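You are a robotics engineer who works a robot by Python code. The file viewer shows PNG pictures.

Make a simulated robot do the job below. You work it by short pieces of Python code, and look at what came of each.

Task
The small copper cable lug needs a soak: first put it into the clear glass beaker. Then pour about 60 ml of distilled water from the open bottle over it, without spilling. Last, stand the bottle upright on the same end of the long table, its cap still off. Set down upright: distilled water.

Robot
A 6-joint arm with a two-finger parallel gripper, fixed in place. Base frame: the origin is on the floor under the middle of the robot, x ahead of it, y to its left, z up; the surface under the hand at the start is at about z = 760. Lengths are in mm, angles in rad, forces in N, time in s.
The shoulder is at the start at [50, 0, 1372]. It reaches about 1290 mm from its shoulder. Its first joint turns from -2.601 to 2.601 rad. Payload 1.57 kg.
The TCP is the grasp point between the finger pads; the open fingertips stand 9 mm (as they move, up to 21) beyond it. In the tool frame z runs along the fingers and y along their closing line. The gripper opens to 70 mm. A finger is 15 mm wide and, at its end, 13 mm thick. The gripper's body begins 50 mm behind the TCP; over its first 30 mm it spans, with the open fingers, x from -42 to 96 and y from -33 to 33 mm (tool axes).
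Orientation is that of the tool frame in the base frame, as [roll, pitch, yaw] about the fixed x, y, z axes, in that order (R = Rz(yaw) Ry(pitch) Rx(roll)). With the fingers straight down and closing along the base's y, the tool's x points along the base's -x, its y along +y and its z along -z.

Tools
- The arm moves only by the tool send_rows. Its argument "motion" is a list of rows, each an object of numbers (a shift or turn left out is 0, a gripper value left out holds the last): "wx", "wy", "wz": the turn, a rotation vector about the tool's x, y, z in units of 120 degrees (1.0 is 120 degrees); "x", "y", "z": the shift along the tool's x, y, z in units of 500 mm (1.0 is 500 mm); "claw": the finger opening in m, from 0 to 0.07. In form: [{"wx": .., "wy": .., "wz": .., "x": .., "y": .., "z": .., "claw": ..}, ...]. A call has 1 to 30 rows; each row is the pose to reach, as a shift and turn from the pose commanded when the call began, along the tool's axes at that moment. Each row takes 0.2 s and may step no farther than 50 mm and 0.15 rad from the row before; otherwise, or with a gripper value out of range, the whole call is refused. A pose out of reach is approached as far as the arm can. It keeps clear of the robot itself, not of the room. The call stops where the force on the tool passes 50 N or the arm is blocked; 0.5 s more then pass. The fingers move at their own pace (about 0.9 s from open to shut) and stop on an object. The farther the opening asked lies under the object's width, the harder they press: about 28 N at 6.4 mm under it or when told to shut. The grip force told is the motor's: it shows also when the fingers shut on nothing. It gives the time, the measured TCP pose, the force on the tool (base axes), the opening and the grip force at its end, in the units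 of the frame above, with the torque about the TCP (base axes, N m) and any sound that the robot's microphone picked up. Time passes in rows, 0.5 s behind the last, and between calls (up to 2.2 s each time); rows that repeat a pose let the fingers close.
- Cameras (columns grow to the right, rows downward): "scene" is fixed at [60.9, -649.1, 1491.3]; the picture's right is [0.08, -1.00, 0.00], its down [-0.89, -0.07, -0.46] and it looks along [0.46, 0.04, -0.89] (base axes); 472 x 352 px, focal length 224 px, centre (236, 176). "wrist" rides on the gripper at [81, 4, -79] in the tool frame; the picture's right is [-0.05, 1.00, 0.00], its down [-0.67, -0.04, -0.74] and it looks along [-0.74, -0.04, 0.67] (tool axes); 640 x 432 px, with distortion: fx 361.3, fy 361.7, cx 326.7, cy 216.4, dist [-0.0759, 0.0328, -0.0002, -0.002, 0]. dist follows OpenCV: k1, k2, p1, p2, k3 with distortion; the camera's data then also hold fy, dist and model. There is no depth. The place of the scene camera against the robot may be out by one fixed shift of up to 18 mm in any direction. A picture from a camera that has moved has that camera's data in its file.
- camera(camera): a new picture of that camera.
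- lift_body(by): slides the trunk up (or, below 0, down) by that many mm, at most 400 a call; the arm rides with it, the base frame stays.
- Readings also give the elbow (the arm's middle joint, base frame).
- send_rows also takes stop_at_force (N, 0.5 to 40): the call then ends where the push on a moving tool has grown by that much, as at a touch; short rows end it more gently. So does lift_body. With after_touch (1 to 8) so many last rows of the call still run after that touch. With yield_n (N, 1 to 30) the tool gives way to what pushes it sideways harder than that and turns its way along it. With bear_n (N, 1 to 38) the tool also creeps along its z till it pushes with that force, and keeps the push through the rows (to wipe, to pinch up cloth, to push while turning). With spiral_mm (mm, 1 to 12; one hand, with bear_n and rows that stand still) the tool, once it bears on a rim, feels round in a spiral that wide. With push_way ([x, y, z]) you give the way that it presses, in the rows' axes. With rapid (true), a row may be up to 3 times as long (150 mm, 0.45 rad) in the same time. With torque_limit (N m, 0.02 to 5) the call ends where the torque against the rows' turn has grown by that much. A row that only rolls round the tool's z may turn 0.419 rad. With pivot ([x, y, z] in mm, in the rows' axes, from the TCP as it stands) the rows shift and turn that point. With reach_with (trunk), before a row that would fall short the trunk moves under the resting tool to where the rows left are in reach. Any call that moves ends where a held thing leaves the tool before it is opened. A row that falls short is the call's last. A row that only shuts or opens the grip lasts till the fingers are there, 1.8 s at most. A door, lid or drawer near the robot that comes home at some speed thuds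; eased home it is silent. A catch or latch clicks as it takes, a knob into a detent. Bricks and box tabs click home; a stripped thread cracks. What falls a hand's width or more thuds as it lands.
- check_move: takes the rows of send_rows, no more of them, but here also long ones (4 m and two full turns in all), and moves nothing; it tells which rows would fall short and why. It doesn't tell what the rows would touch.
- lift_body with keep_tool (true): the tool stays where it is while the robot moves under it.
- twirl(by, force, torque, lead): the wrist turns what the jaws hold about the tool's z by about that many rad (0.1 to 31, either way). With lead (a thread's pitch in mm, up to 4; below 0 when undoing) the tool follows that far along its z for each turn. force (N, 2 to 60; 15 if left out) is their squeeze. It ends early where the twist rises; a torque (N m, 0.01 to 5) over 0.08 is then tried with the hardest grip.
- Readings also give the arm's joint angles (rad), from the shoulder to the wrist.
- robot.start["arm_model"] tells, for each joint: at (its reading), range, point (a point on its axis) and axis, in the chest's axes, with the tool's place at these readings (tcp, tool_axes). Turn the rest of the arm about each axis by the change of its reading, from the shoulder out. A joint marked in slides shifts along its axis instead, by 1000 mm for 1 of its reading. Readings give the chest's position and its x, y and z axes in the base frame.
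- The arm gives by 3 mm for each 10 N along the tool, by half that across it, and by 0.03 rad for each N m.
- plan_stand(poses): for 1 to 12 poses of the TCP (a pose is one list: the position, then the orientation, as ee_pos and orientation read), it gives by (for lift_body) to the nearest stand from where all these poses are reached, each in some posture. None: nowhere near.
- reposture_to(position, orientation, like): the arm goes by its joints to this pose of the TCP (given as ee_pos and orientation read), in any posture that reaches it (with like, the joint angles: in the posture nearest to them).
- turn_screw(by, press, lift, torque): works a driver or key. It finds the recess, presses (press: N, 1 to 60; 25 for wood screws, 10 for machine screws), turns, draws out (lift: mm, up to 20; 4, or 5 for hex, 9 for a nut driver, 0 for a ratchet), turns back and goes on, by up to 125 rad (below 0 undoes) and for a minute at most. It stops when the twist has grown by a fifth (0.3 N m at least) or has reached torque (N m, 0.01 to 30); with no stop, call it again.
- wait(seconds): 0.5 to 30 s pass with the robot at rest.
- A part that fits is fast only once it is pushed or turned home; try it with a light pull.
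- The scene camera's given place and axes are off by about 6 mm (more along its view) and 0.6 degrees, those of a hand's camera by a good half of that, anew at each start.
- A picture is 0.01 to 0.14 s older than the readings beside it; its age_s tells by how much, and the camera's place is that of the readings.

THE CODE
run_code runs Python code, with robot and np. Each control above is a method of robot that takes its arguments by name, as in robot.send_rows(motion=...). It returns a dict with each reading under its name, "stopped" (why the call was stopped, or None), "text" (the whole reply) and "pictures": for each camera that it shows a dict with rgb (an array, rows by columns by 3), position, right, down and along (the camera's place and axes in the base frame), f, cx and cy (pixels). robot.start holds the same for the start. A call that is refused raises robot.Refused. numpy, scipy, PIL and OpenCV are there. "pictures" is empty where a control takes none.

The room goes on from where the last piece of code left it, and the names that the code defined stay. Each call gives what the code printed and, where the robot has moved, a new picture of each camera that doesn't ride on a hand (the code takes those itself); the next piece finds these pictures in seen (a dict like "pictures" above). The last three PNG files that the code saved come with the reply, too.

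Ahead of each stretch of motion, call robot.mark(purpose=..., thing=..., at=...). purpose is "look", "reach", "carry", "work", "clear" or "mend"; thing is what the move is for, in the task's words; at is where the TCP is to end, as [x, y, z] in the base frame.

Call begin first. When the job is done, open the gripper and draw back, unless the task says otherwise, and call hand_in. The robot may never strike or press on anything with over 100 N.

Request:
begin()

```text
The code runs in /workdir/runs/start0.
t: 0.0
ee_pos: [323.6, -496.1, 1185.0]
orientation: [3.142, 0.0, 3.141]
wrist_force: [-0.1, 0.4, -0.2]
moment: [0.02, -0.03, -0.03]
finger_gap: 69.6
grip_force: 0.0
joint angles: [1.066, 0.0, 0.044, 0.044, 0.0, -1.571, -1.066]
elbow: [276.5, -408.5, 1371.8]
trunk travel left (down, up): [-867.0, 103.0]
chest position: [0.1, 0.4, 1372.0]
chest axes: [[1.0, 0.0, 0.0], [0.0, 1.0, 0.0], [0.0, 0.0, 1.0]]
at 0 s; pictures: scene
```

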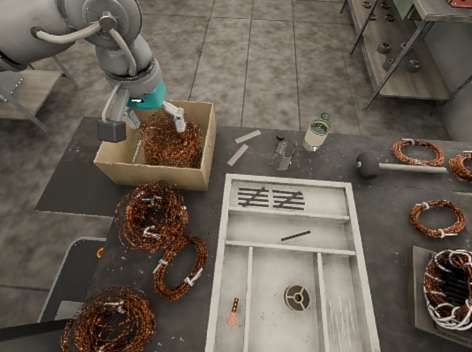

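```python
from PIL import Image
import cv2
print({k:v for k,v in robot.start.items() if k not in('pictures',)})
s=robot.camera(camera='scene')['pictures']['scene']
w=robot.camera(camera='wrist')['pictures']['wrist']
print({k:v for k,v in s.items() if k!='rgb'})
print({k:v for k,v in w.items() if k!='rgb'})
Image.fromarray(s['rgb']).resize((1416,1056),Image.LANCZOS).save('s.png')
Image.fromarray(w['rgb']).resize((1280,864),Image.LANCZOS).save('w.png')
```

```text
{'stopped': None, 'text': 't: 0.0\nee_pos: [323.6, -496.1, 1185.0]\norientation: [3.142, 0.0, 3.141]\nwrist_force: [-0.1, 0.4, -0.2]\nmoment: [0.02, -0.03, -0.03]\nfinger_gap: 69.6\ngrip_force: 0.0\njoint angles: [1.066, 0.0, 0.044, 0.044, 0.0, -1.571, -1.066]\nelbow: [276.5, -408.5, 1371.8]\ntrunk travel left (down, up): [-867.0, 103.0]\nchest position: [0.1, 0.4, 1372.0]\nchest axes: [[1.0, 0.0, 0.0], [0.0, 1.0, 0.0], [0.0, 0.0, 1.0]]', 't': 0.0, 'ee_pos': [323.6, -496.1, 1185.0], 'orientation': [3.142, 0.0, 3.141], 'wrist_force': [-0.1, 0.4, -0.2], 'moment': [0.02, -0.03, -0.03], 'finger_gap': 69.6, 'grip_force': 0.0, 'joint angles': [1.066, 0.0, 0.044, 0.044, 0.0, -1.571, -1.066], 'elbow': [276.5, -408.5, 1371.8], 'trunk travel left (down, up)': [-867.0, 103.0], 'chest position': [0.1, 0.4, 1372.0], 'chest axes': [[1.0, 0.0, 0.0], [0.0, 1.0, 0.0], [0.0, 0.0, 1.0]], 'arm_model': {'at': [1.06622, 0.0, 0.04363, 0.04363, -0.00017, -1.5708, -1.06622], 'range': [[-2.56563, 2.56563], [0.0, 0.0], [0.0, 0.31416], [0.0, 0.31416], [-2.86234, 2.86234], [-2.00713, 2.00713], [-3.00197, 3.00197]], 'point': [[50.0, 0.0, -109.8], [50.0, 0.0, 0.2], [245.1, -353.2, 0.2], [275.8, -408.9, 0.2], [275.8, -408.9, 0.2], [324.2, -496.4, 0.2], [324.2, -496.4, -64.8]], 'axis': [[0.0, 0.0, -1.0], [0.0, 0.0, 0.0], [0.4835, -0.8754, 0.0],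 [0.4835, -0.8754, 0.0], [0.4835, -0.8754, 0.0], [-0.8754, -0.4835, 0.0001], [-0.0001, 0.0, -1.0]], 'slides': [False, False, True, True, False, False, False], 'tcp': [324.2, -496.4, -185.9], 'tool_axes': [[-1.0, 0.0001, 0.0001], [0.0, 1.0, 0.0], [-0.0001, 0.0, -1.0]]}}
{'position': array([  60.9, -649.1, 1491.3]), 'right': array([ 0.0832, -0.9965,  0.    ]), 'down': array([-0.885 , -0.0739, -0.4596]), 'along': array([ 0.458 ,  0.0383, -0.8881]), 'f': 223.6, 'cx': 236.0, 'cy': 176.0, 'age_s': 0.117}
{'position': array([ 243.5, -491.6, 1265. ]), 'right': array([ 5.220e-02,  9.987e-01, -7.000e-04]), 'down': array([ 0.6674, -0.0344,  0.7439]), 'along': array([ 0.7429, -0.0393, -0.6683]), 'f': 361.3, 'cx': 326.7, 'cy': 216.4, 'fy': 361.7, 'dist': array([-0.0759,  0.0328, -0.0002, -0.002 ,  0.    ]), 'model': 'radial', 'age_s': 0.122}
at 0 s; pictures: s.png, w.png
```

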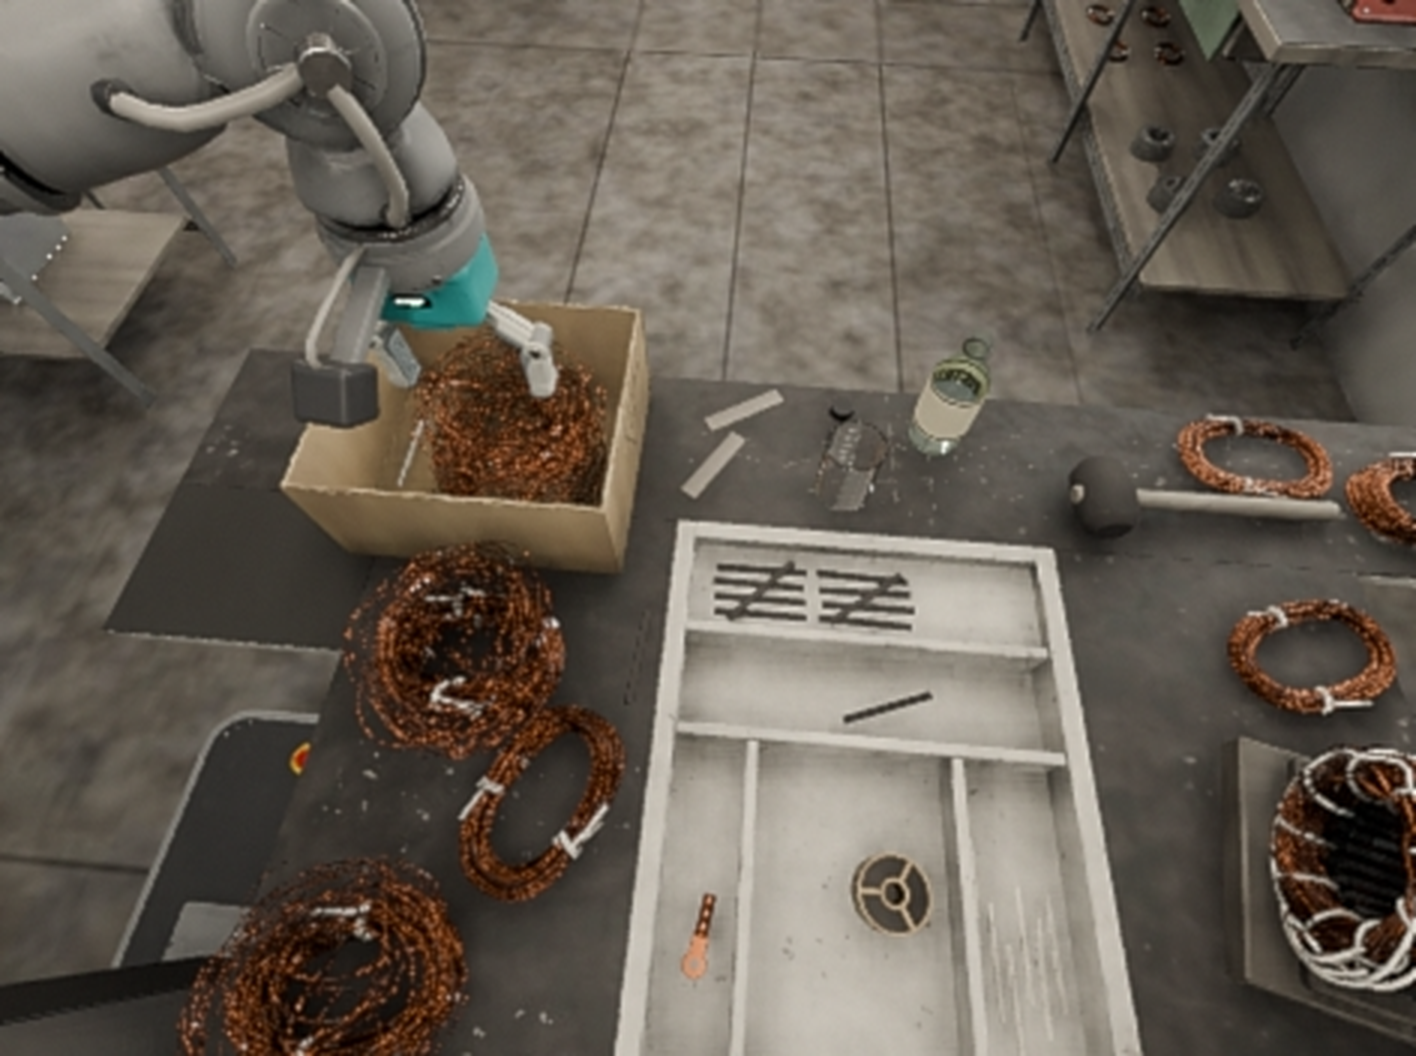

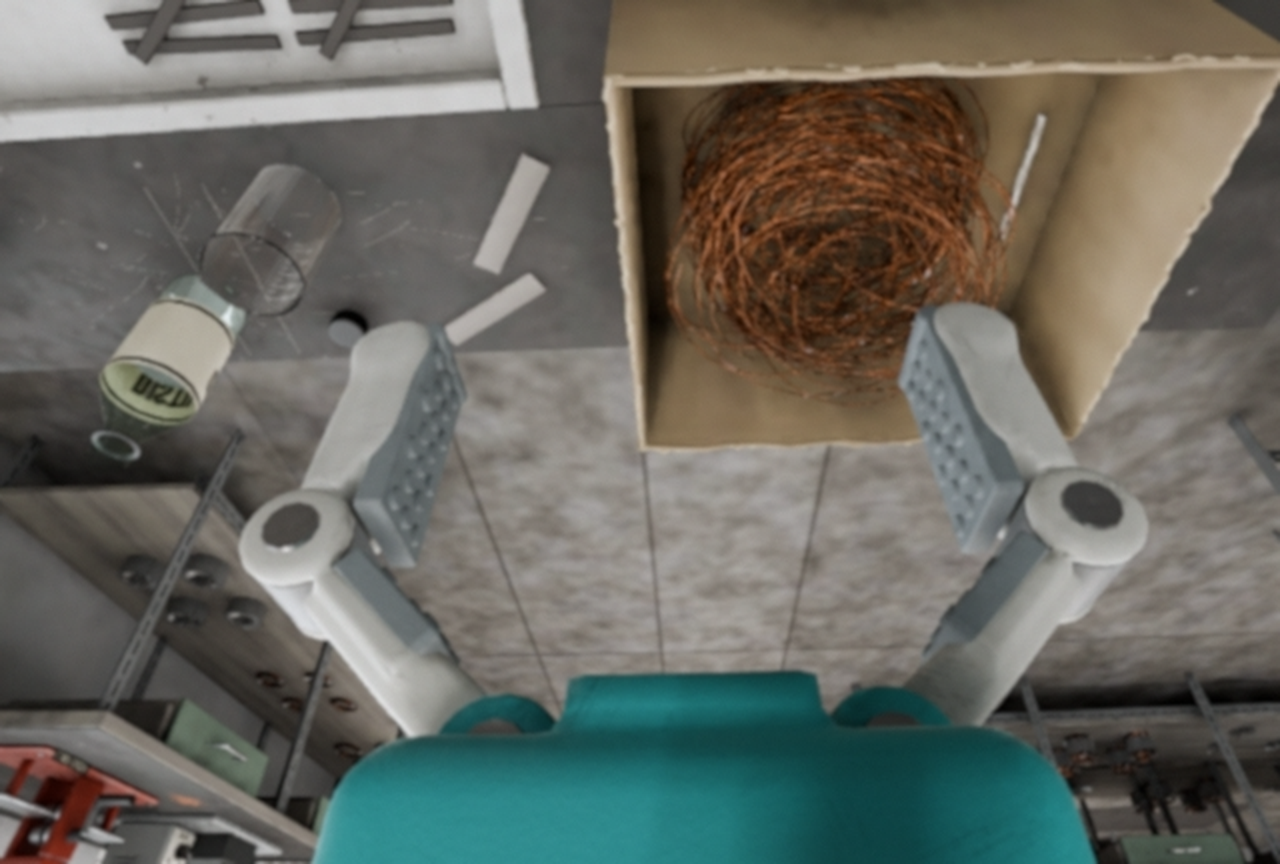

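```python
from scipy.spatial.transform import Rotation as Rot
s0,w0=s,w
def crop(p,box,k,name):
    im=Image.fromarray(p['rgb']).crop(box); im=im.resize((im.width*k,im.height*k),Image.BICUBIC); im.save(name); return im
def ray(p,u,v):
    if 'dist' in p:
        K=np.array([[p['f'],0,p['cx']],[0,p['fy'],p['cy']],[0,0,1]])
        x,y=cv2.undistortPoints(np.array([[[u,v]]],float),K,np.array(p['dist']))[0,0]
    else: x,y=(u-p['cx'])/p['f'],(v-p['cy'])/p['f']
    d=x*np.array(p['right'])+y*np.array(p['down'])+np.array(p['along']); return d/np.linalg.norm(d)
def onz(p,u,v,z):
    d=ray(p,u,v); o=np.array(p['position']); return o+d*(z-o[2])/d[2]
def proj(p,P):
    P=np.atleast_2d(P)-np.array(p['position']); c=np.stack([P@np.array(p[k]) for k in('right','down','along')],1)
    if 'dist' in p:
        K=np.array([[p['f'],0,p['cx']],[0,p['fy'],p['cy']],[0,0,1]])
        return cv2.projectPoints(c.astype(float),np.zeros(3),np.zeros(3),K,np.array(p['dist']))[0][:,0]
    return np.stack([p['cx']+p['f']*c[:,0]/c[:,2],p['cy']+p['f']*c[:,1]/c[:,2]],1)
def tri(*obs):
    A=np.zeros((3,3));b=np.zeros(3)
    for p,u,v in obs:
        d=ray(p,u,v);M=np.eye(3)-np.outer(d,d);A+=M;b+=M@np.array(p['position'])
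    X=np.linalg.solve(A,b)
    return X,[np.round(proj(p,X)[0]-[u,v],1) for p,u,v in obs]
crop(s,(255,100,345,180),12,'a.png');crop(w,(30,65,200,240),6,'b.png');crop(s,(195,270,275,352),12,'c.png')
print('mouth',tri((s,977/3,348/3),(w,116/2,445/2)))
print('cap',tri((s,841/3,410/3),(w,346/2,330/2)))
print('rim',tri((s,860/3,444/3),(w,253/2,273/2)))
print('tray corner',tri((s,680/3,521/3),(w,537/2,106/2)))
print('strip',tri((s,688/3,492/3),(w,535/2,161/2)))
print('lug',onz(s,695/3,963/3,765),onz(s,709/3,896/3,765))
```

```text
mouth (array([ 602.79608592, -900.71049173,  929.48560218]), [array([ 0. , -1.5]), array([-0.8, -3.2])])
cap (array([ 622.53087879, -777.8334387 ,  783.3181085 ]), [array([ 0.1, -1.8]), array([-0.6, -4.1])])
rim (array([ 520.6430623 , -787.90168832,  847.40515135]), [array([ 0.1, -1. ]), array([-0.2, -2.4])])
tray corner (array([ 453.74539418, -583.47579146,  755.09808144]), [array([ 0.6, -1.5]), array([ 0.9, -4.3])])
strip (array([ 488.74505068, -589.85402087,  767.76064559]), [array([ 0.4, -1.4]), array([ 0.5, -4. ])])
lug [ -11.0580271 -643.1669785  765.       ] [  43.45596816 -651.47398893  765.        ]
at 0 s; pictures: a.png, b.png, c.png
```

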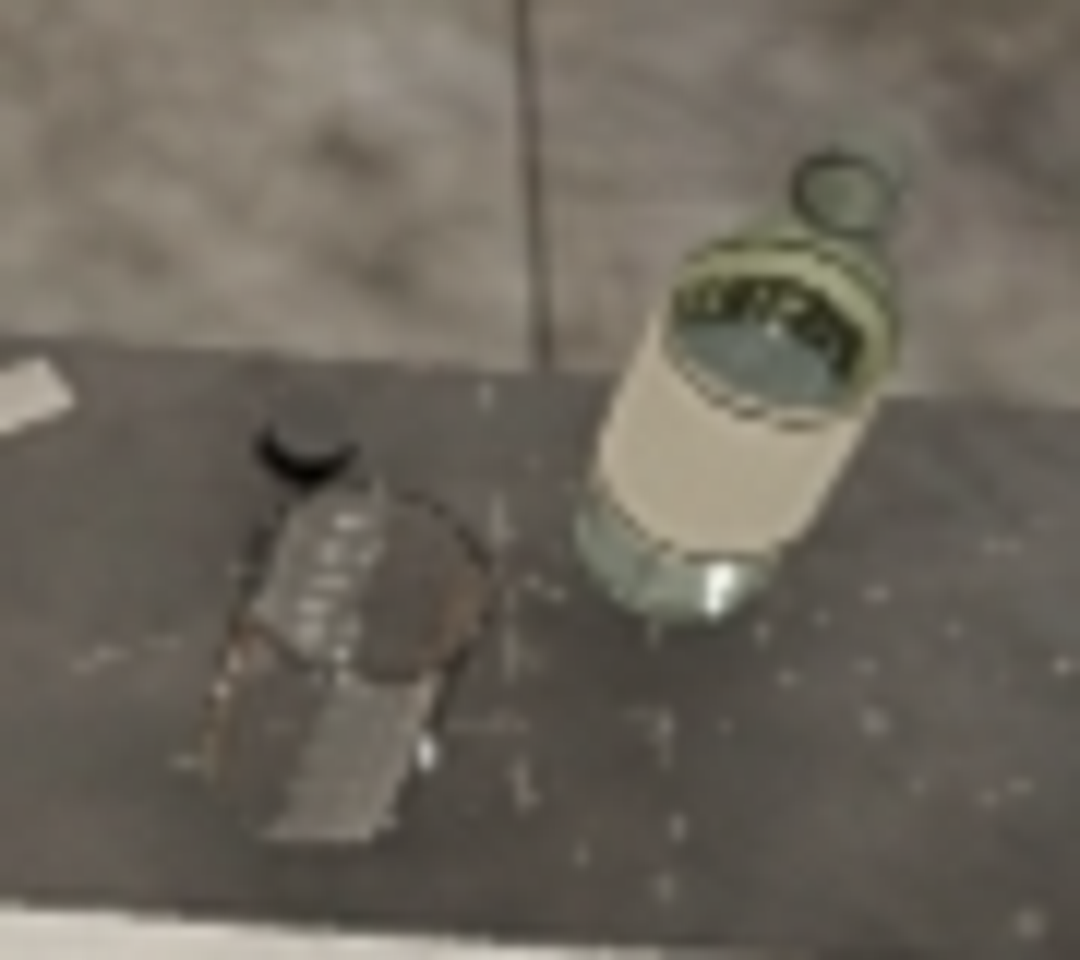

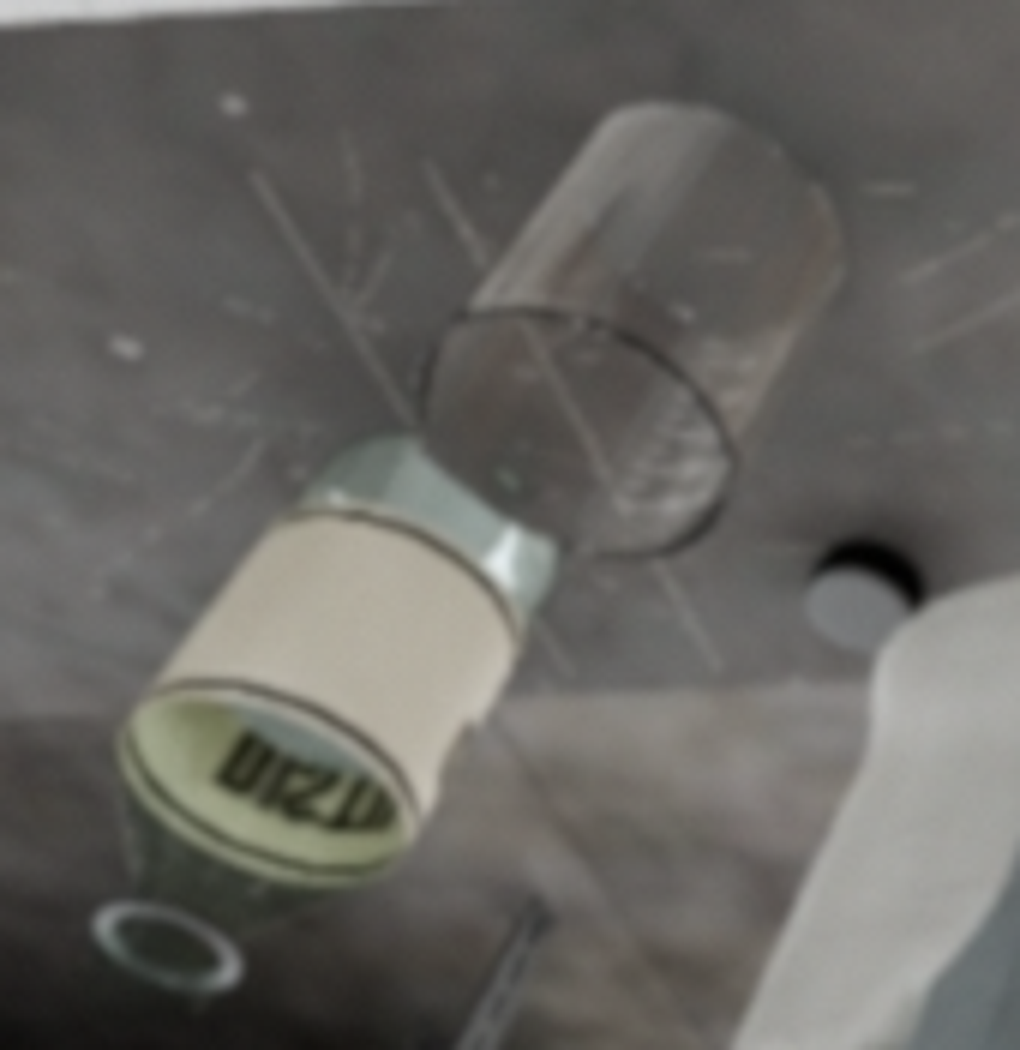

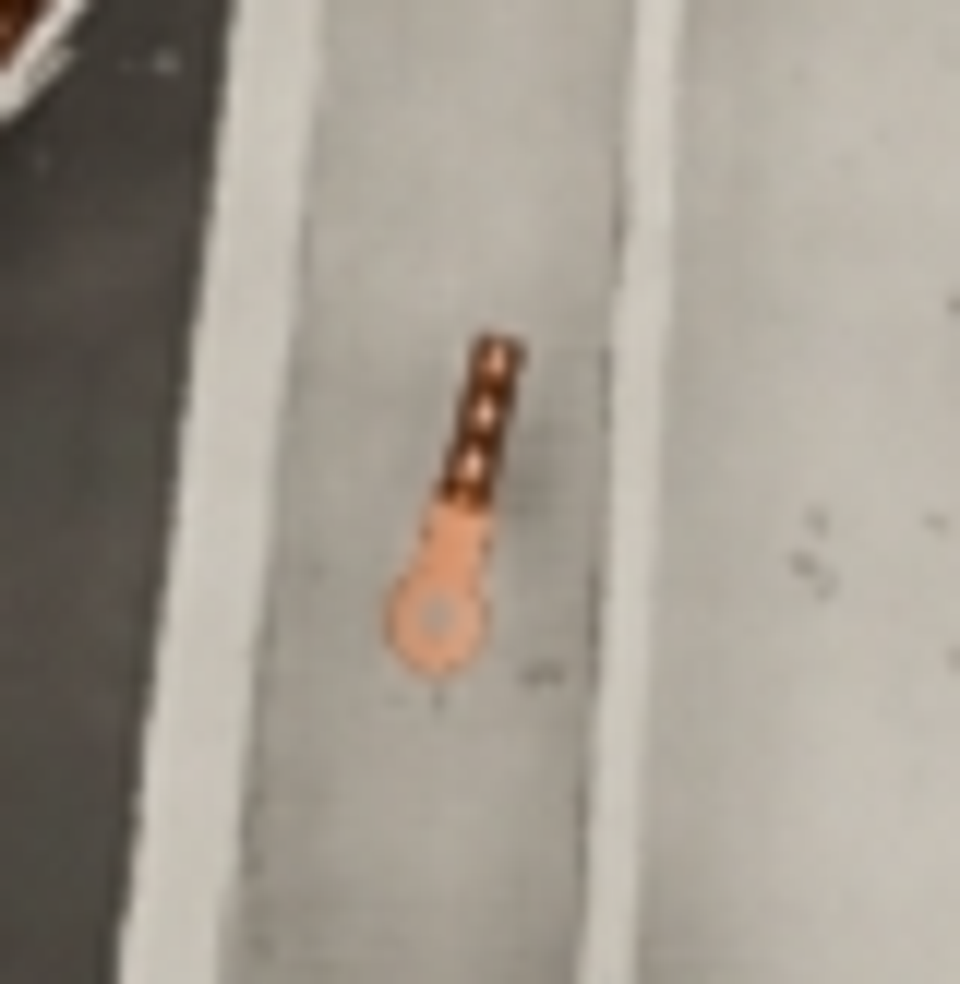

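```python
def avgpic(name,n=6):
    ps=[robot.camera(camera=name)['pictures'][name] for i in range(n)]
    p=dict(ps[-1]); p['rgb']=np.mean([q['rgb'].astype(float) for q in ps],0).round().astype(np.uint8); return p
s0=avgpic('scene');w0=avgpic('wrist')
crop(w0,(0,0,330,200),4,'a.png');crop(s0,(190,100,400,352),5,'b.png')
def Rm(o): return Rot.from_euler('xyz',o).as_matrix()
cur_p=np.array(robot.start['ee_pos']);cur_R=Rm(robot.start['orientation'])
def row(p,R,claw=None,p0=None,R0=None):
    p0=cur_p if p0 is None else p0; R0=cur_R if R0 is None else R0
    d=R0.T@(np.array(p)-p0)/500; wv=Rot.from_matrix(R0.T@R).as_rotvec()/np.radians(120)
    r=dict(x=float(d[0]),y=float(d[1]),z=float(d[2]),wx=float(wv[0]),wy=float(wv[1]),wz=float(wv[2]))
    if claw is not None: r['claw']=float(claw)
    return r
print(robot.check_move(motion=[row([30,-650,900],cur_R)])['text'])
print(robot.check_move(motion=[row([30,-650,1160],cur_R)])['text'])
for z in (760,):
    for u,v in [(620,115),(680,102),(760,135),(830,200),(845,260)]:
        print(onz(w0,30+u/6-.5,65+v/6-.5,z))
for z in (840,855,870):
    P=np.array([onz(w0,30+u/6-.5,65+v/6-.5,z) for u,v in [(422,400),(460,318),(540,312),(620,335),(690,390),(733,460),(710,525),(650,555)]])
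    A=np.c_[2*P[:,:2],np.ones(len(P))];c=np.linalg.lstsq(A,(P[:,:2]**2).sum(1),rcond=None)[0];print(z,c[:2],np.sqrt(c[2]+c[0]**2+c[1]**2))
```

```text
would fall short: row 1 (row 1: the arm can't take that pose from this posture; short by 436.0 mm and 0.0 rad; no clear posture reaches the last pose from here; with reach_with the robot looks for a place from which the rows are in reach)
would fall short: row 1 (row 1: the arm can't take that pose from this posture; short by 297.0 mm and 0.0 rad; no clear posture reaches the last pose from here; with reach_with the robot looks for a place from which the rows are in reach)
[ 490.26068082 -797.96429957  760.        ]
[ 487.94271689 -781.15646194  760.        ]
[ 498.11835681 -764.35982931  760.        ]
[ 517.20410005 -753.14466599  760.        ]
[ 534.69425873 -755.62352677  760.        ]
840 [ 531.30565009 -796.60725506] 35.6690340605088
855 [ 521.14780362 -785.84229312] 34.410126976016116
870 [ 510.98995714 -775.07733117] 33.151219891529166
at 0 s; pictures: scene, a.png, b.png
```

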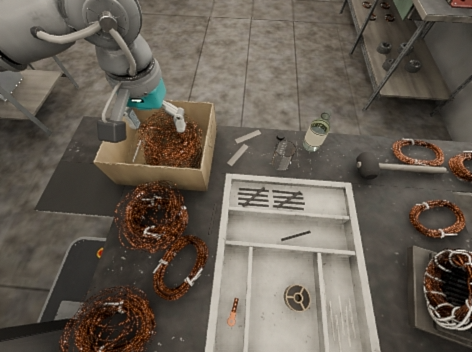

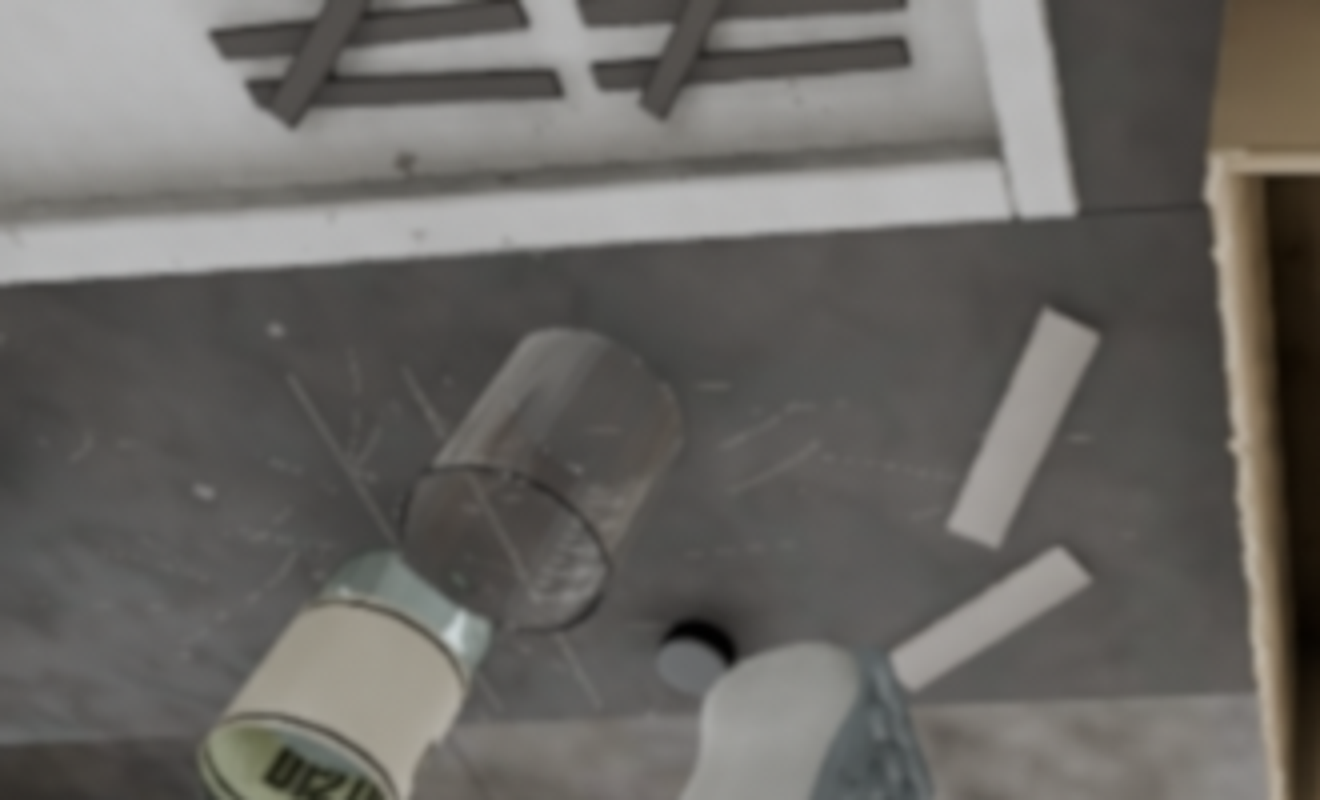

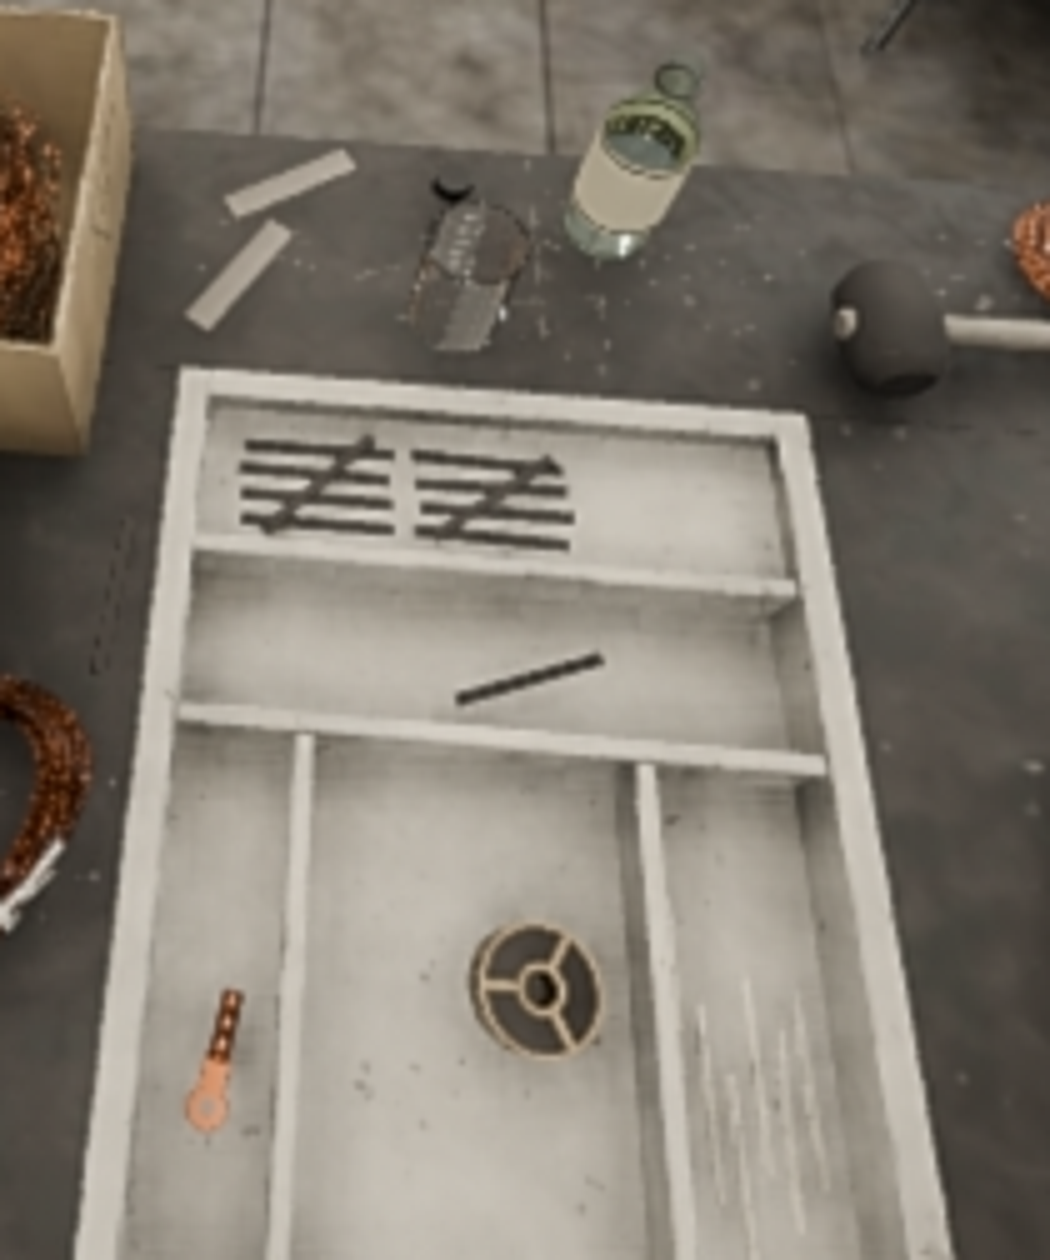

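```python
for p in ([30,-650,1185],[323.6,-496.1,1175],[323.6,-496.1,1160],[323.6,-496.1,1140],[323.6,-496.1,1100],[323.6,-496.1,1230],[323.6,-496.1,1300],[200,-600,1185],[520,-786,1185]):
    print(p,robot.check_move(motion=[row(p,cur_R)])['text'])
print(robot.plan_stand(poses=[[30,-650,900,3.142,0,3.141]]))
print(robot.plan_stand(poses=[[30,-650,725,3.142,0,3.141]]))
print(robot.plan_stand(poses=[[30,-650,725,3.142,0,3.141],[30,-650,775,3.142,0,3.141]]))
print([m for m in dir(robot) if not m.startswith('_')])
```

```text
[30, -650, 1185] every row is in reach
[323.6, -496.1, 1175] would fall short: row 1 (row 1: the arm can't take that pose from this posture; short by 10.0 mm and 0.0 rad; no clear posture reaches the last pose from here; with reach_with the robot looks for a place from which the rows are in reach)
[323.6, -496.1, 1160] would fall short: row 1 (row 1: the arm can't take that pose from this posture; short by 25.0 mm and 0.0 rad; no clear posture reaches the last pose from here; with reach_with the robot looks for a place from which the rows are in reach)
[323.6, -496.1, 1140] would fall short: row 1 (row 1: the arm can't take that pose from this posture; short by 44.0 mm and 0.0 rad; no clear posture reaches the last pose from here; with reach_with the robot looks for a place from which the rows are in reach)
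[323.6, -496.1, 1100] would fall short: row 1 (row 1: the arm can't take that pose from this posture; short by 84.0 mm and 0.0 rad; no clear posture reaches the last pose from here; with reach_with the robot looks for a place from which the rows are in reach)
[323.6, -496.1, 1230] would fall short: row 1 (row 1: the arm can't take that pose from this posture; short by 46.0 mm and 0.0 rad; no clear posture reaches the last pose from here; with reach_with the robot looks for a place from which the rows are in reach)
[323.6, -496.1, 1300] would fall short: row 1 (row 1: the arm can't take that pose from this posture; short by 115.0 mm and 0.0 rad; no clear posture reaches the last pose from here; with reach_with the robot looks for a place from which the rows are in reach)
[200, -600, 1185] every row is in reach
[520, -786, 1185] every row is in reach
{'stopped': None, 'text': 'by: None', 'by': None, 'pictures': {}}
{'stopped': None, 'text': 'by: None', 'by': None, 'pictures': {}}
{'stopped': None, 'text': 'by: None', 'by': None, 'pictures': {}}
['Refused', 'start']
at 0 s; pictures: scene
```

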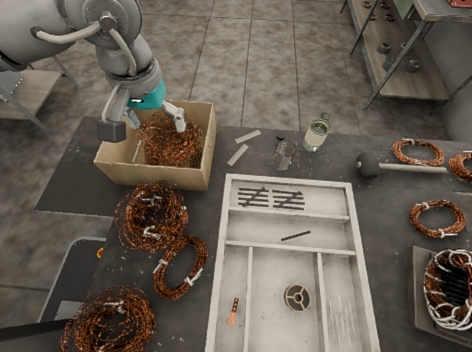

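```python
print('box near right',tri((s0,612/3,512/3),(w0,606/2,79/2)))
print('box far right',tri((s0,641/3,311/3),(w0,641/2,449/2)))
print('box near left',tri((s0,285/3,486/3),(w0,1279/2,62/2)))
print('sticks',tri((s0,190+246/5,100+444/5),(w0,908/4,52/4)))
print('sticks',tri((s0,190+412/5,100+455/5),(w0,595/4,78/4)))
print('tray corner',tri((s0,190+182/5,100+368/5),(w0,1076/4,215/4)))
print('strip',tri((s0,190+187/5,100+316/5),(w0,1099/4,335/4)))
print('strip',tri((s0,190+355/5,100+167/5),(w0,908/4,690/4)))
for nm,(u,v) in dict(ring=(438,618),tip=(432,678),bend=(498,337),bstart=(463,503)).items():
    print(nm,onz(s0,195+u/12,270+v/12,718))
for (u,v) in [(290,420),(610,420),(250,900),(585,900)]: print(onz(s0,195+u/12,270+v/12,760))
```

```text
box near right (array([ 391.34729357, -522.76759048,  878.54884852]), [array([ 0.6, -1.1]), array([ 1.3, -3.8])])
box far right (array([ 630.9111948 , -522.82153012,  925.28494782]), [array([-0.5, -1.5]), array([-1.3, -3.3])])
box near left (array([ 424.08352775, -119.74678525,  815.83662971]), [array([-0.4, -0.2]), array([-1. , -0.6])])
sticks (array([ 404.58736855, -634.71063391,  734.21509699]), [array([ 0.6, -1.3]), array([ 0.9, -4.1])])
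sticks (array([ 416.05719273, -760.35594408,  706.94383287]), [array([ 0.3, -0.8]), array([ 0.3, -2.3])])
tray corner (array([ 453.96336841, -582.62957724,  756.03699751]), [array([ 0.6, -1.6]), array([ 0.9, -4.7])])
strip (array([ 497.94940332, -581.49733349,  758.85807171]), [array([ 0.5, -1.7]), array([ 0.6, -4.6])])
strip (array([ 667.76116606, -702.78123001,  747.77748984]), [array([-0.2, -3.1]), array([-1.5, -6.8])])
ring [ -16.97768494 -642.41232653  718.        ]
tip [ -29.20951157 -642.09787488  718.        ]
bend [  43.91715689 -652.00365774  718.        ]
bstart [   7.34586662 -646.35143246  718.        ]
[  23.58813694 -604.27722228  760.        ]
[  29.88016892 -679.63791778  760.        ]
[ -68.37475578 -606.29208842  760.        ]
[ -62.22613482 -679.93512677  760.        ]
at 0 s; pictures: none, as the robot has not moved
```

```python
from scipy.spatial.transform import Slerp
LW=186.1
last=robot.start
def upd(r):
    global cur_p,cur_R,last
    last=r;cur_p=np.array(r['ee_pos']);cur_R=Rm(r['orientation']);print(r['text']);return r
def Rlug(yaw,t):
    a=np.array([np.cos(yaw),np.sin(yaw),0]);k=np.array([0,0,1.])
    z=-np.sin(t)*a-np.cos(t)*k;x=-np.cos(t)*a+np.sin(t)*k
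    return np.stack([x,np.cross(z,x),z],1)
def ease(t): return t*t*(3-2*t)
def glide(xy,R,n,claw=None,dz=None):
    # level move of the wrist centre, TCP ends over xy
    wz=(cur_p-LW*cur_R[:,2])[2]
    sl=Slerp([0,1],Rot.from_matrix([cur_R,R]));rows=[]
    for i in range(1,n+1):
        e=ease(i/n);Ri=sl(e).as_matrix()
        p=np.r_[cur_p[:2]+(np.array(xy[:2])-cur_p[:2])*e,wz+LW*Ri[2,2]]
        if dz is not None: p[2]+=dz[i-1]
        rows.append(row(p,Ri,claw))
    return rows
Rg=Rlug(np.radians(-9),np.radians(25))
robot.mark(purpose='reach',thing='copper cable lug',at=[42,-651,740])
upd(robot.lift_body(by=-180))
w1=avgpic('wrist',4)
rows=glide([42,-651],Rg,14,claw=0.026,dz=[0]*10+[-3,-8,-13,-15])
upd(robot.send_rows(motion=rows))
w2=avgpic('wrist',4)
crop(w1,(0,0,640,432),2,'a.png');crop(w2,(0,0,640,432),2,'b.png')
```

```text
t: 2.4
ee_pos: [323.3, -496.1, 1005.5]
orientation: [3.142, 0.0, 3.141]
wrist_force: [0.8, -0.6, -0.7]
moment: [-0.02, 0.03, -0.03]
finger_gap: 69.6
grip_force: 0.0
joint angles: [1.066, 0.0, 0.044, 0.044, 0.0, -1.571, -1.066]
elbow: [276.6, -407.5, 1190.1]
trunk travel left (down, up): [-687.0, 283.0]
chest position: [-0.1, -0.1, 1190.2]
chest axes: [[1.0, 0.0, 0.0], [0.0, 1.0, 0.0], [0.0, 0.0, 1.0]]
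t: 4.9
ee_pos: [90.2, -624.6, 1017.9]
orientation: [3.135, -0.36, 3.019]
wrist_force: [0.7, -1.0, -0.2]
moment: [-0.01, 0.03, -0.01]
finger_gap: 25.7
grip_force: 0.2
joint angles: [1.405, 0.0, 0.082, 0.082, -0.344, -1.677, -1.299]
elbow: [140.8, -535.2, 1188.0]
out of reach, approached as far as the arm can: row 11 (row 11: the arm can't take that pose from this posture; short by 17.0 mm and 0.017 rad)
joints allow a turn about the tool's z of: [4.189, -1.571]
trunk travel left (down, up): [-687.0, 283.0]
chest position: [0.6, -0.3, 1191.1]
chest axes: [[1.0, 0.0, 0.0], [0.0, 1.0, 0.0], [0.0, 0.0, 1.0]]
at 5 s; pictures: scene, a.png, b.png
```

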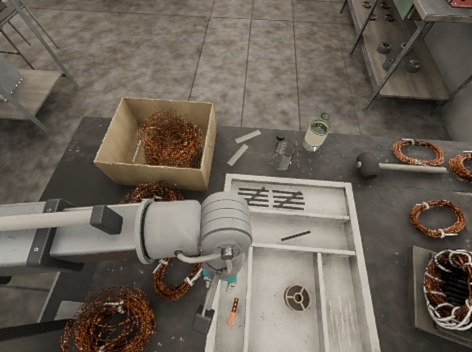

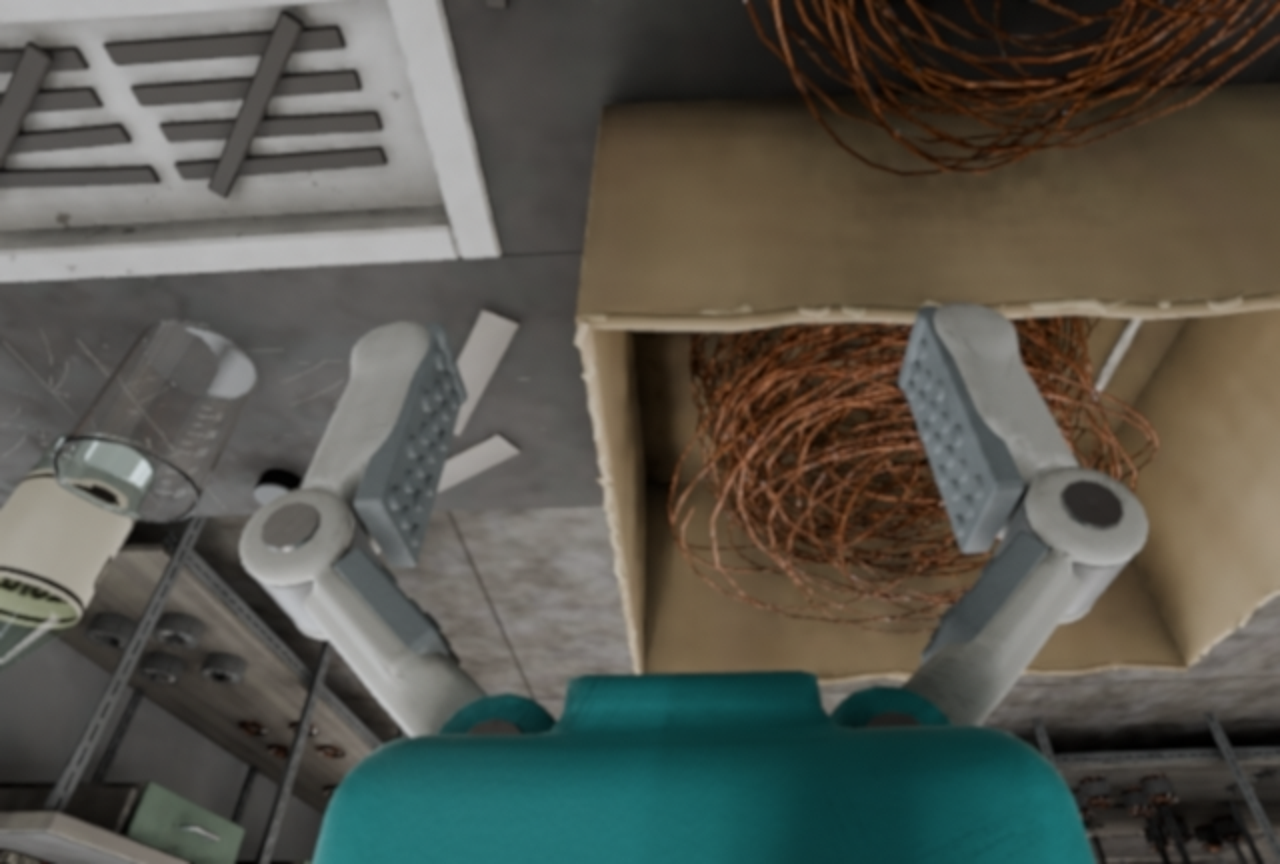

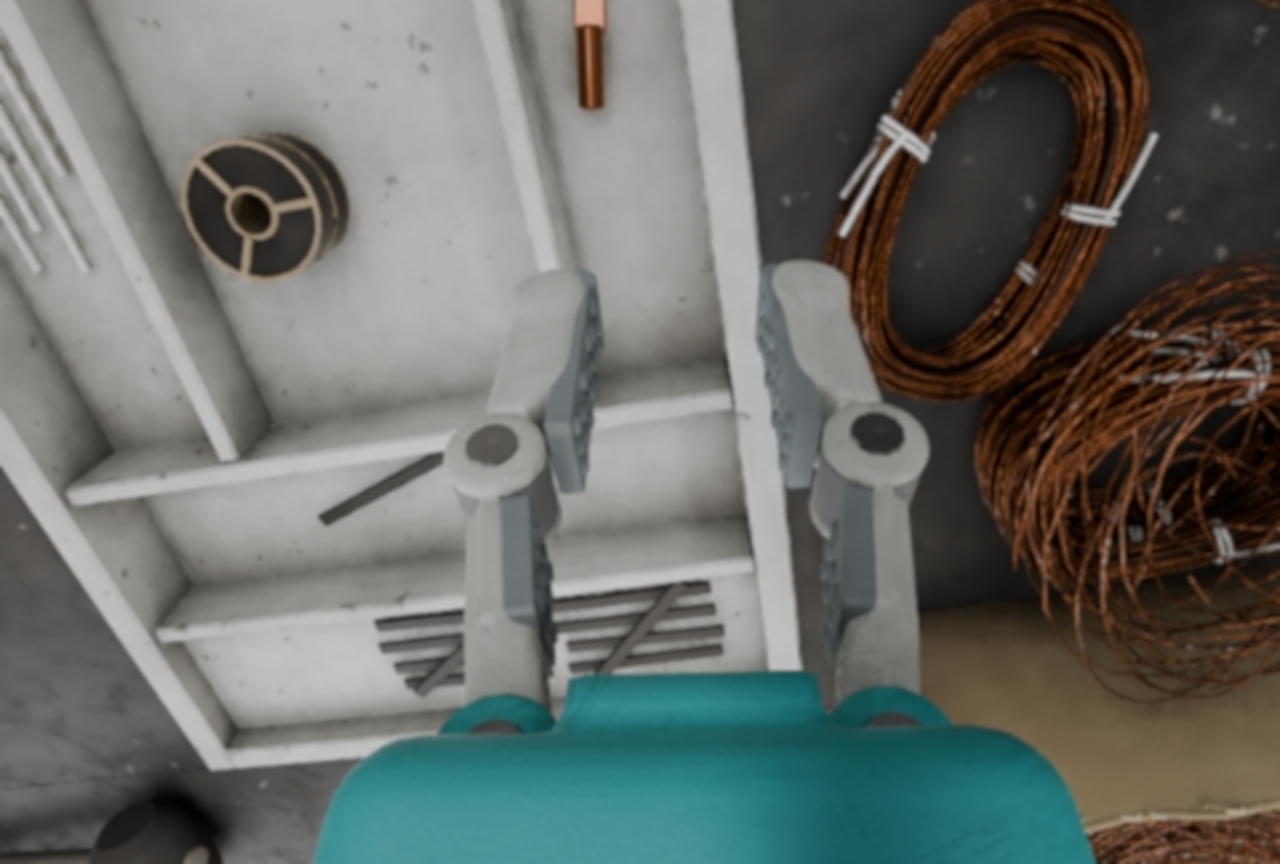

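```python
print('tray corner',tri((w0,1076/4-.5,215/4-.5),(w1,500/2-.5,256/2-.5)))
print('strip',tri((w0,1099/4-.5,335/4-.5),(w1,519/2-.5,323/2-.5)))
print('strip',tri((w0,1091/4-.5,577/4-.5),(w1,520/2-.5,451/2-.5)))
print('stick',tri((w0,908/4-.5,52/4-.5),(w1,385/2-.5,156/2-.5),(w2,722/2-.5,650/2-.5)))
print('stick',tri((w1,341/2-.5,37/2-.5),(w2,709/2-.5,587/2-.5)))
print('box',tri((w0,606/2-.5,79/2-.5),(w1,578/2-.5,320/2-.5)))
print('barrel end',tri((s0,195+498/12,270+337/12),(w2,592/2-.5,107/2-.5)))
print('rod end',tri((s0,190+603/5,100+658/5),(w2,322/2-.5,520/2-.5)))
print('div junction',tri((s0,190+645/5,100+765/5),(w2,229/2-.5,460/2-.5)))
print('far right corner',onz(w2,212/2,770/2,760),onz(s0,190+808/5,100+416/5,760))
for z in (700,710,720,730): print(onz(w2,592/2-.5,107/2-.5,z),onz(w2,590/2-.5,27/2-.5,z))
for (u,v) in [(680,10),(700,170),(725,370),(733,10),(755,250)]: print('left wall',onz(w2,u/2-.5,v/2-.5,760))
for (u,v) in [(502,10),(558,265),(474,10),(537,265)]: print('divider',onz(w2,u/2-.5,v/2-.5,755))
crop(w2,(200,0,400,150),6,'a.png');crop(w2,(0,150,200,400),5,'b.png')
```

```text
tray corner (array([ 454.4539863 , -583.74402152,  768.21396255]), [array([-0.3, -0.1]), array([0.4, 0.2])])
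strip (array([ 500.29634443, -582.93698539,  766.54876916]), [array([-0.2, -0. ]), array([0.2, 0.1])])
strip (array([ 607.5492524 , -602.88607966,  768.86658534]), [array([-0.1,  0. ]), array([0.1, 0.1])])
stick (array([ 405.90756422, -635.35993927,  748.6421035 ]), [array([-0.9,  1.1]), array([-1.1,  0. ]), array([ 1.5, -1.1])])
stick (array([ 351.68042883, -638.05970757,  746.54868066]), [array([-1. ,  1.2]), array([ 0.6, -0.7])])
box (array([ 380.45811964, -522.66484521,  914.42554057]), [array([-0.9, -0.1]), array([1.4, 0.2])])
barrel end (array([  50.50027757, -649.06023433,  812.52798381]), [array([-0.8, -2. ]), array([-4.5, -5.4])])
rod end (array([ 263.40666224, -882.01431321,  737.29874679]), [array([-0.7, -0.8]), array([-2.4, -1.4])])
div junction (array([ 189.98343197, -888.90837521,  781.34513084]), [array([-0.9, -1.5]), array([-3.7, -2.9])])
far right corner [  464.39485658 -1046.55772726   760.        ] [  443.61313588 -1037.27875253   760.        ]
[  58.85208059 -657.88771281  700.        ] [  20.96371159 -650.77113288  700.        ]
[  58.50987552 -656.87226901  710.        ] [  21.52490111 -649.92537387  710.        ]
[  58.16767045 -655.85682522  720.        ] [  22.08609063 -649.07961486  720.        ]
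[  57.82546538 -654.84138142  730.        ] [  22.64728015 -648.23385585  730.        ]
left wall [  24.67400054 -605.48722129  760.        ]
left wall [  92.95722896 -607.09964226  760.        ]
left wall [ 196.70311277 -609.11387294  760.        ]
left wall [  28.59654634 -582.64225537  760.        ]
left wall [ 135.30025721 -585.8225433   760.        ]
divider [  10.2856651  -683.26328974  755.        ]
divider [ 127.10661176 -685.24570014  755.        ]
divider [   7.95720882 -695.58959438  755.        ]
divider [ 125.22277299 -695.84379841  755.        ]
at 5 s; pictures: a.png, b.png
```

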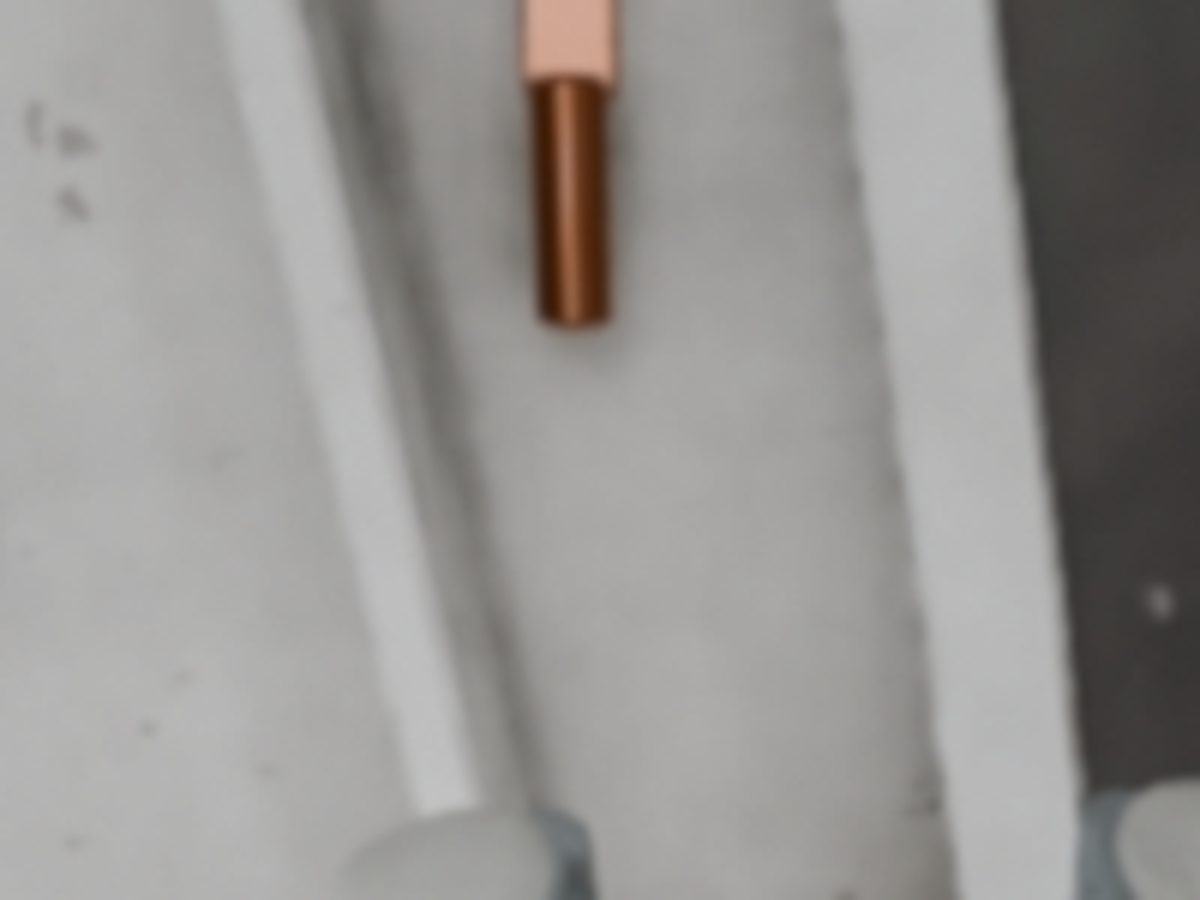

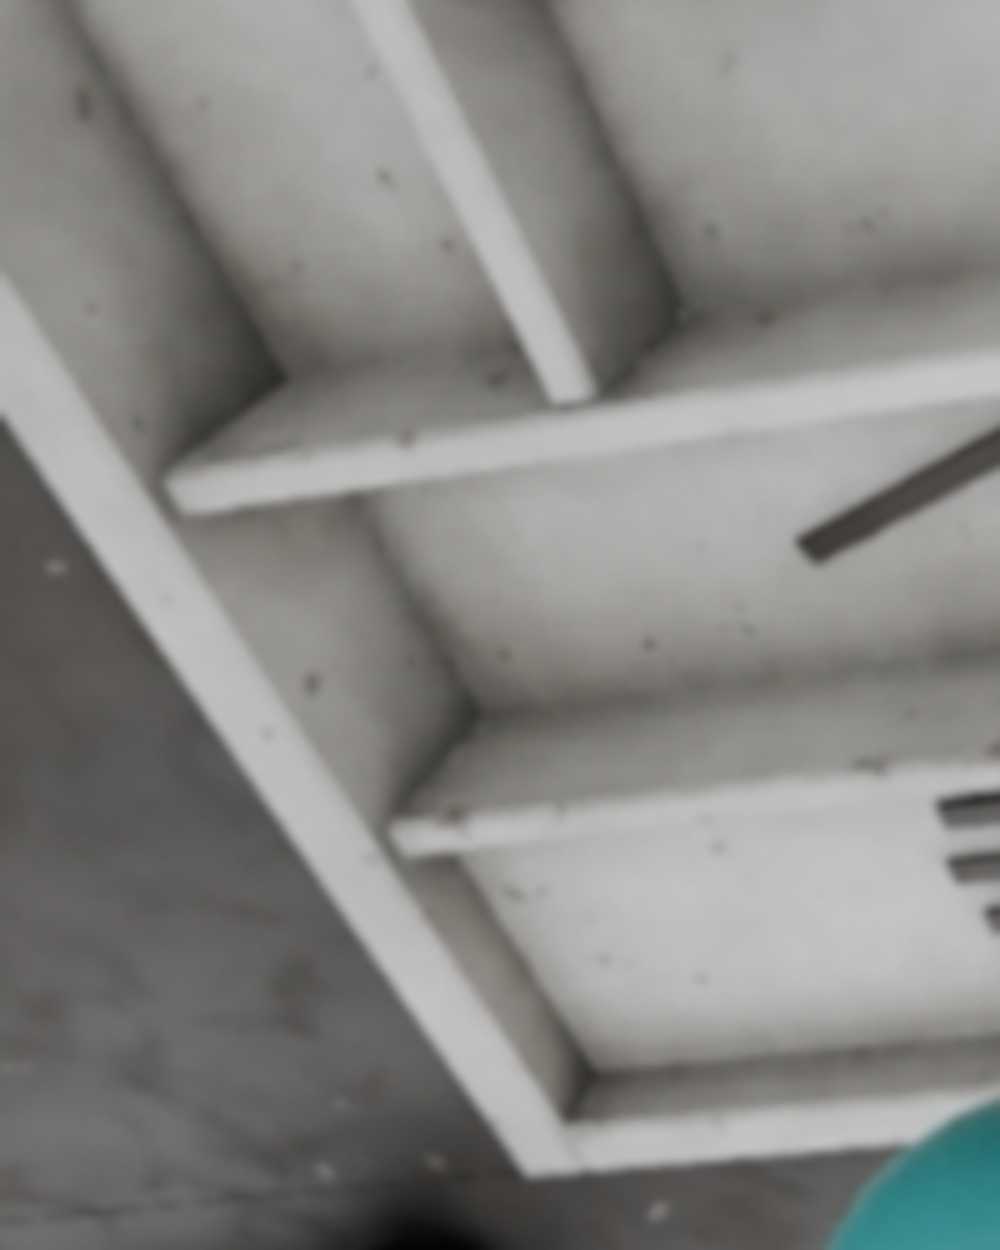

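```python
def onplane(p,u,v,ax,val):
    d=ray(p,u,v); o=np.array(p['position']); return o+d*(val-o[ax])/d[ax]
T=onz(w2,720/2-.5,394/2-.5,760);print(T,onplane(w2,715/2-.5,361/2-.5,0,T[0]))
T=onz(w2,165/5-.5,150+478/5-.5,760);print(T,onplane(w2,283/5-.5,150+380/5-.5,0,T[0]),onplane(w2,283/5-.5,150+380/5-.5,1,T[1]))
T=onz(w2,200+365/6-.5,300/6-.5,760);print(T,onplane(w2,200+430/6-.5,300/6-.5,1,T[1]))
crop(w2,(200,140,400,300),6,'a.png')
print(w2['position'],cur_p+cur_R@np.array([81,4,-79]))
for u,v in [(443,452),(929,445),(515,285),(848,280),(597,277),(760,268),(560,270),(805,261),(465,660),(918,660)]:
    d=cur_R.T@ray(w2,u/2-.5,v/2-.5);o=cur_R.T@(w2['position']-cur_p);print((u,v),o+d*(7.5-o[0])/d[0])
```

```text
[ 210.24458317 -613.65586842  760.        ] [ 210.24458317 -613.47863233  711.88951663]
[  207.09750329 -1016.87926675   760.        ] [  207.09750329 -1023.29973999   708.32660097] [  204.53879353 -1016.87926675   714.79544272]
[  48.06130327 -682.99944958  760.        ] [  50.78262542 -682.99944958  698.99490158]
[  44.5 -615.3 1119.4] [  43.01616382 -615.28104972 1120.39313523]
(443, 452) [  7.5        -28.22617235 -16.20338293]
(929, 445) [  7.5         35.81743143 -17.92373474]
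(515, 285) [  7.5        -23.29116608  20.24303822]
(848, 280) [ 7.5        31.68035969 17.77944068]
(597, 277) [ 7.5        -9.5418704  21.39227911]
(760, 268) [ 7.5        17.74947665 21.97538507]
(560, 270) [  7.5        -16.02004257  23.89624399]
(805, 261) [ 7.5        25.47540207 23.47786415]
(465, 660) [  7.5        -20.05468228 -45.70753926]
(918, 660) [  7.5         27.56337302 -46.98670294]
at 5 s; pictures: a.png
```

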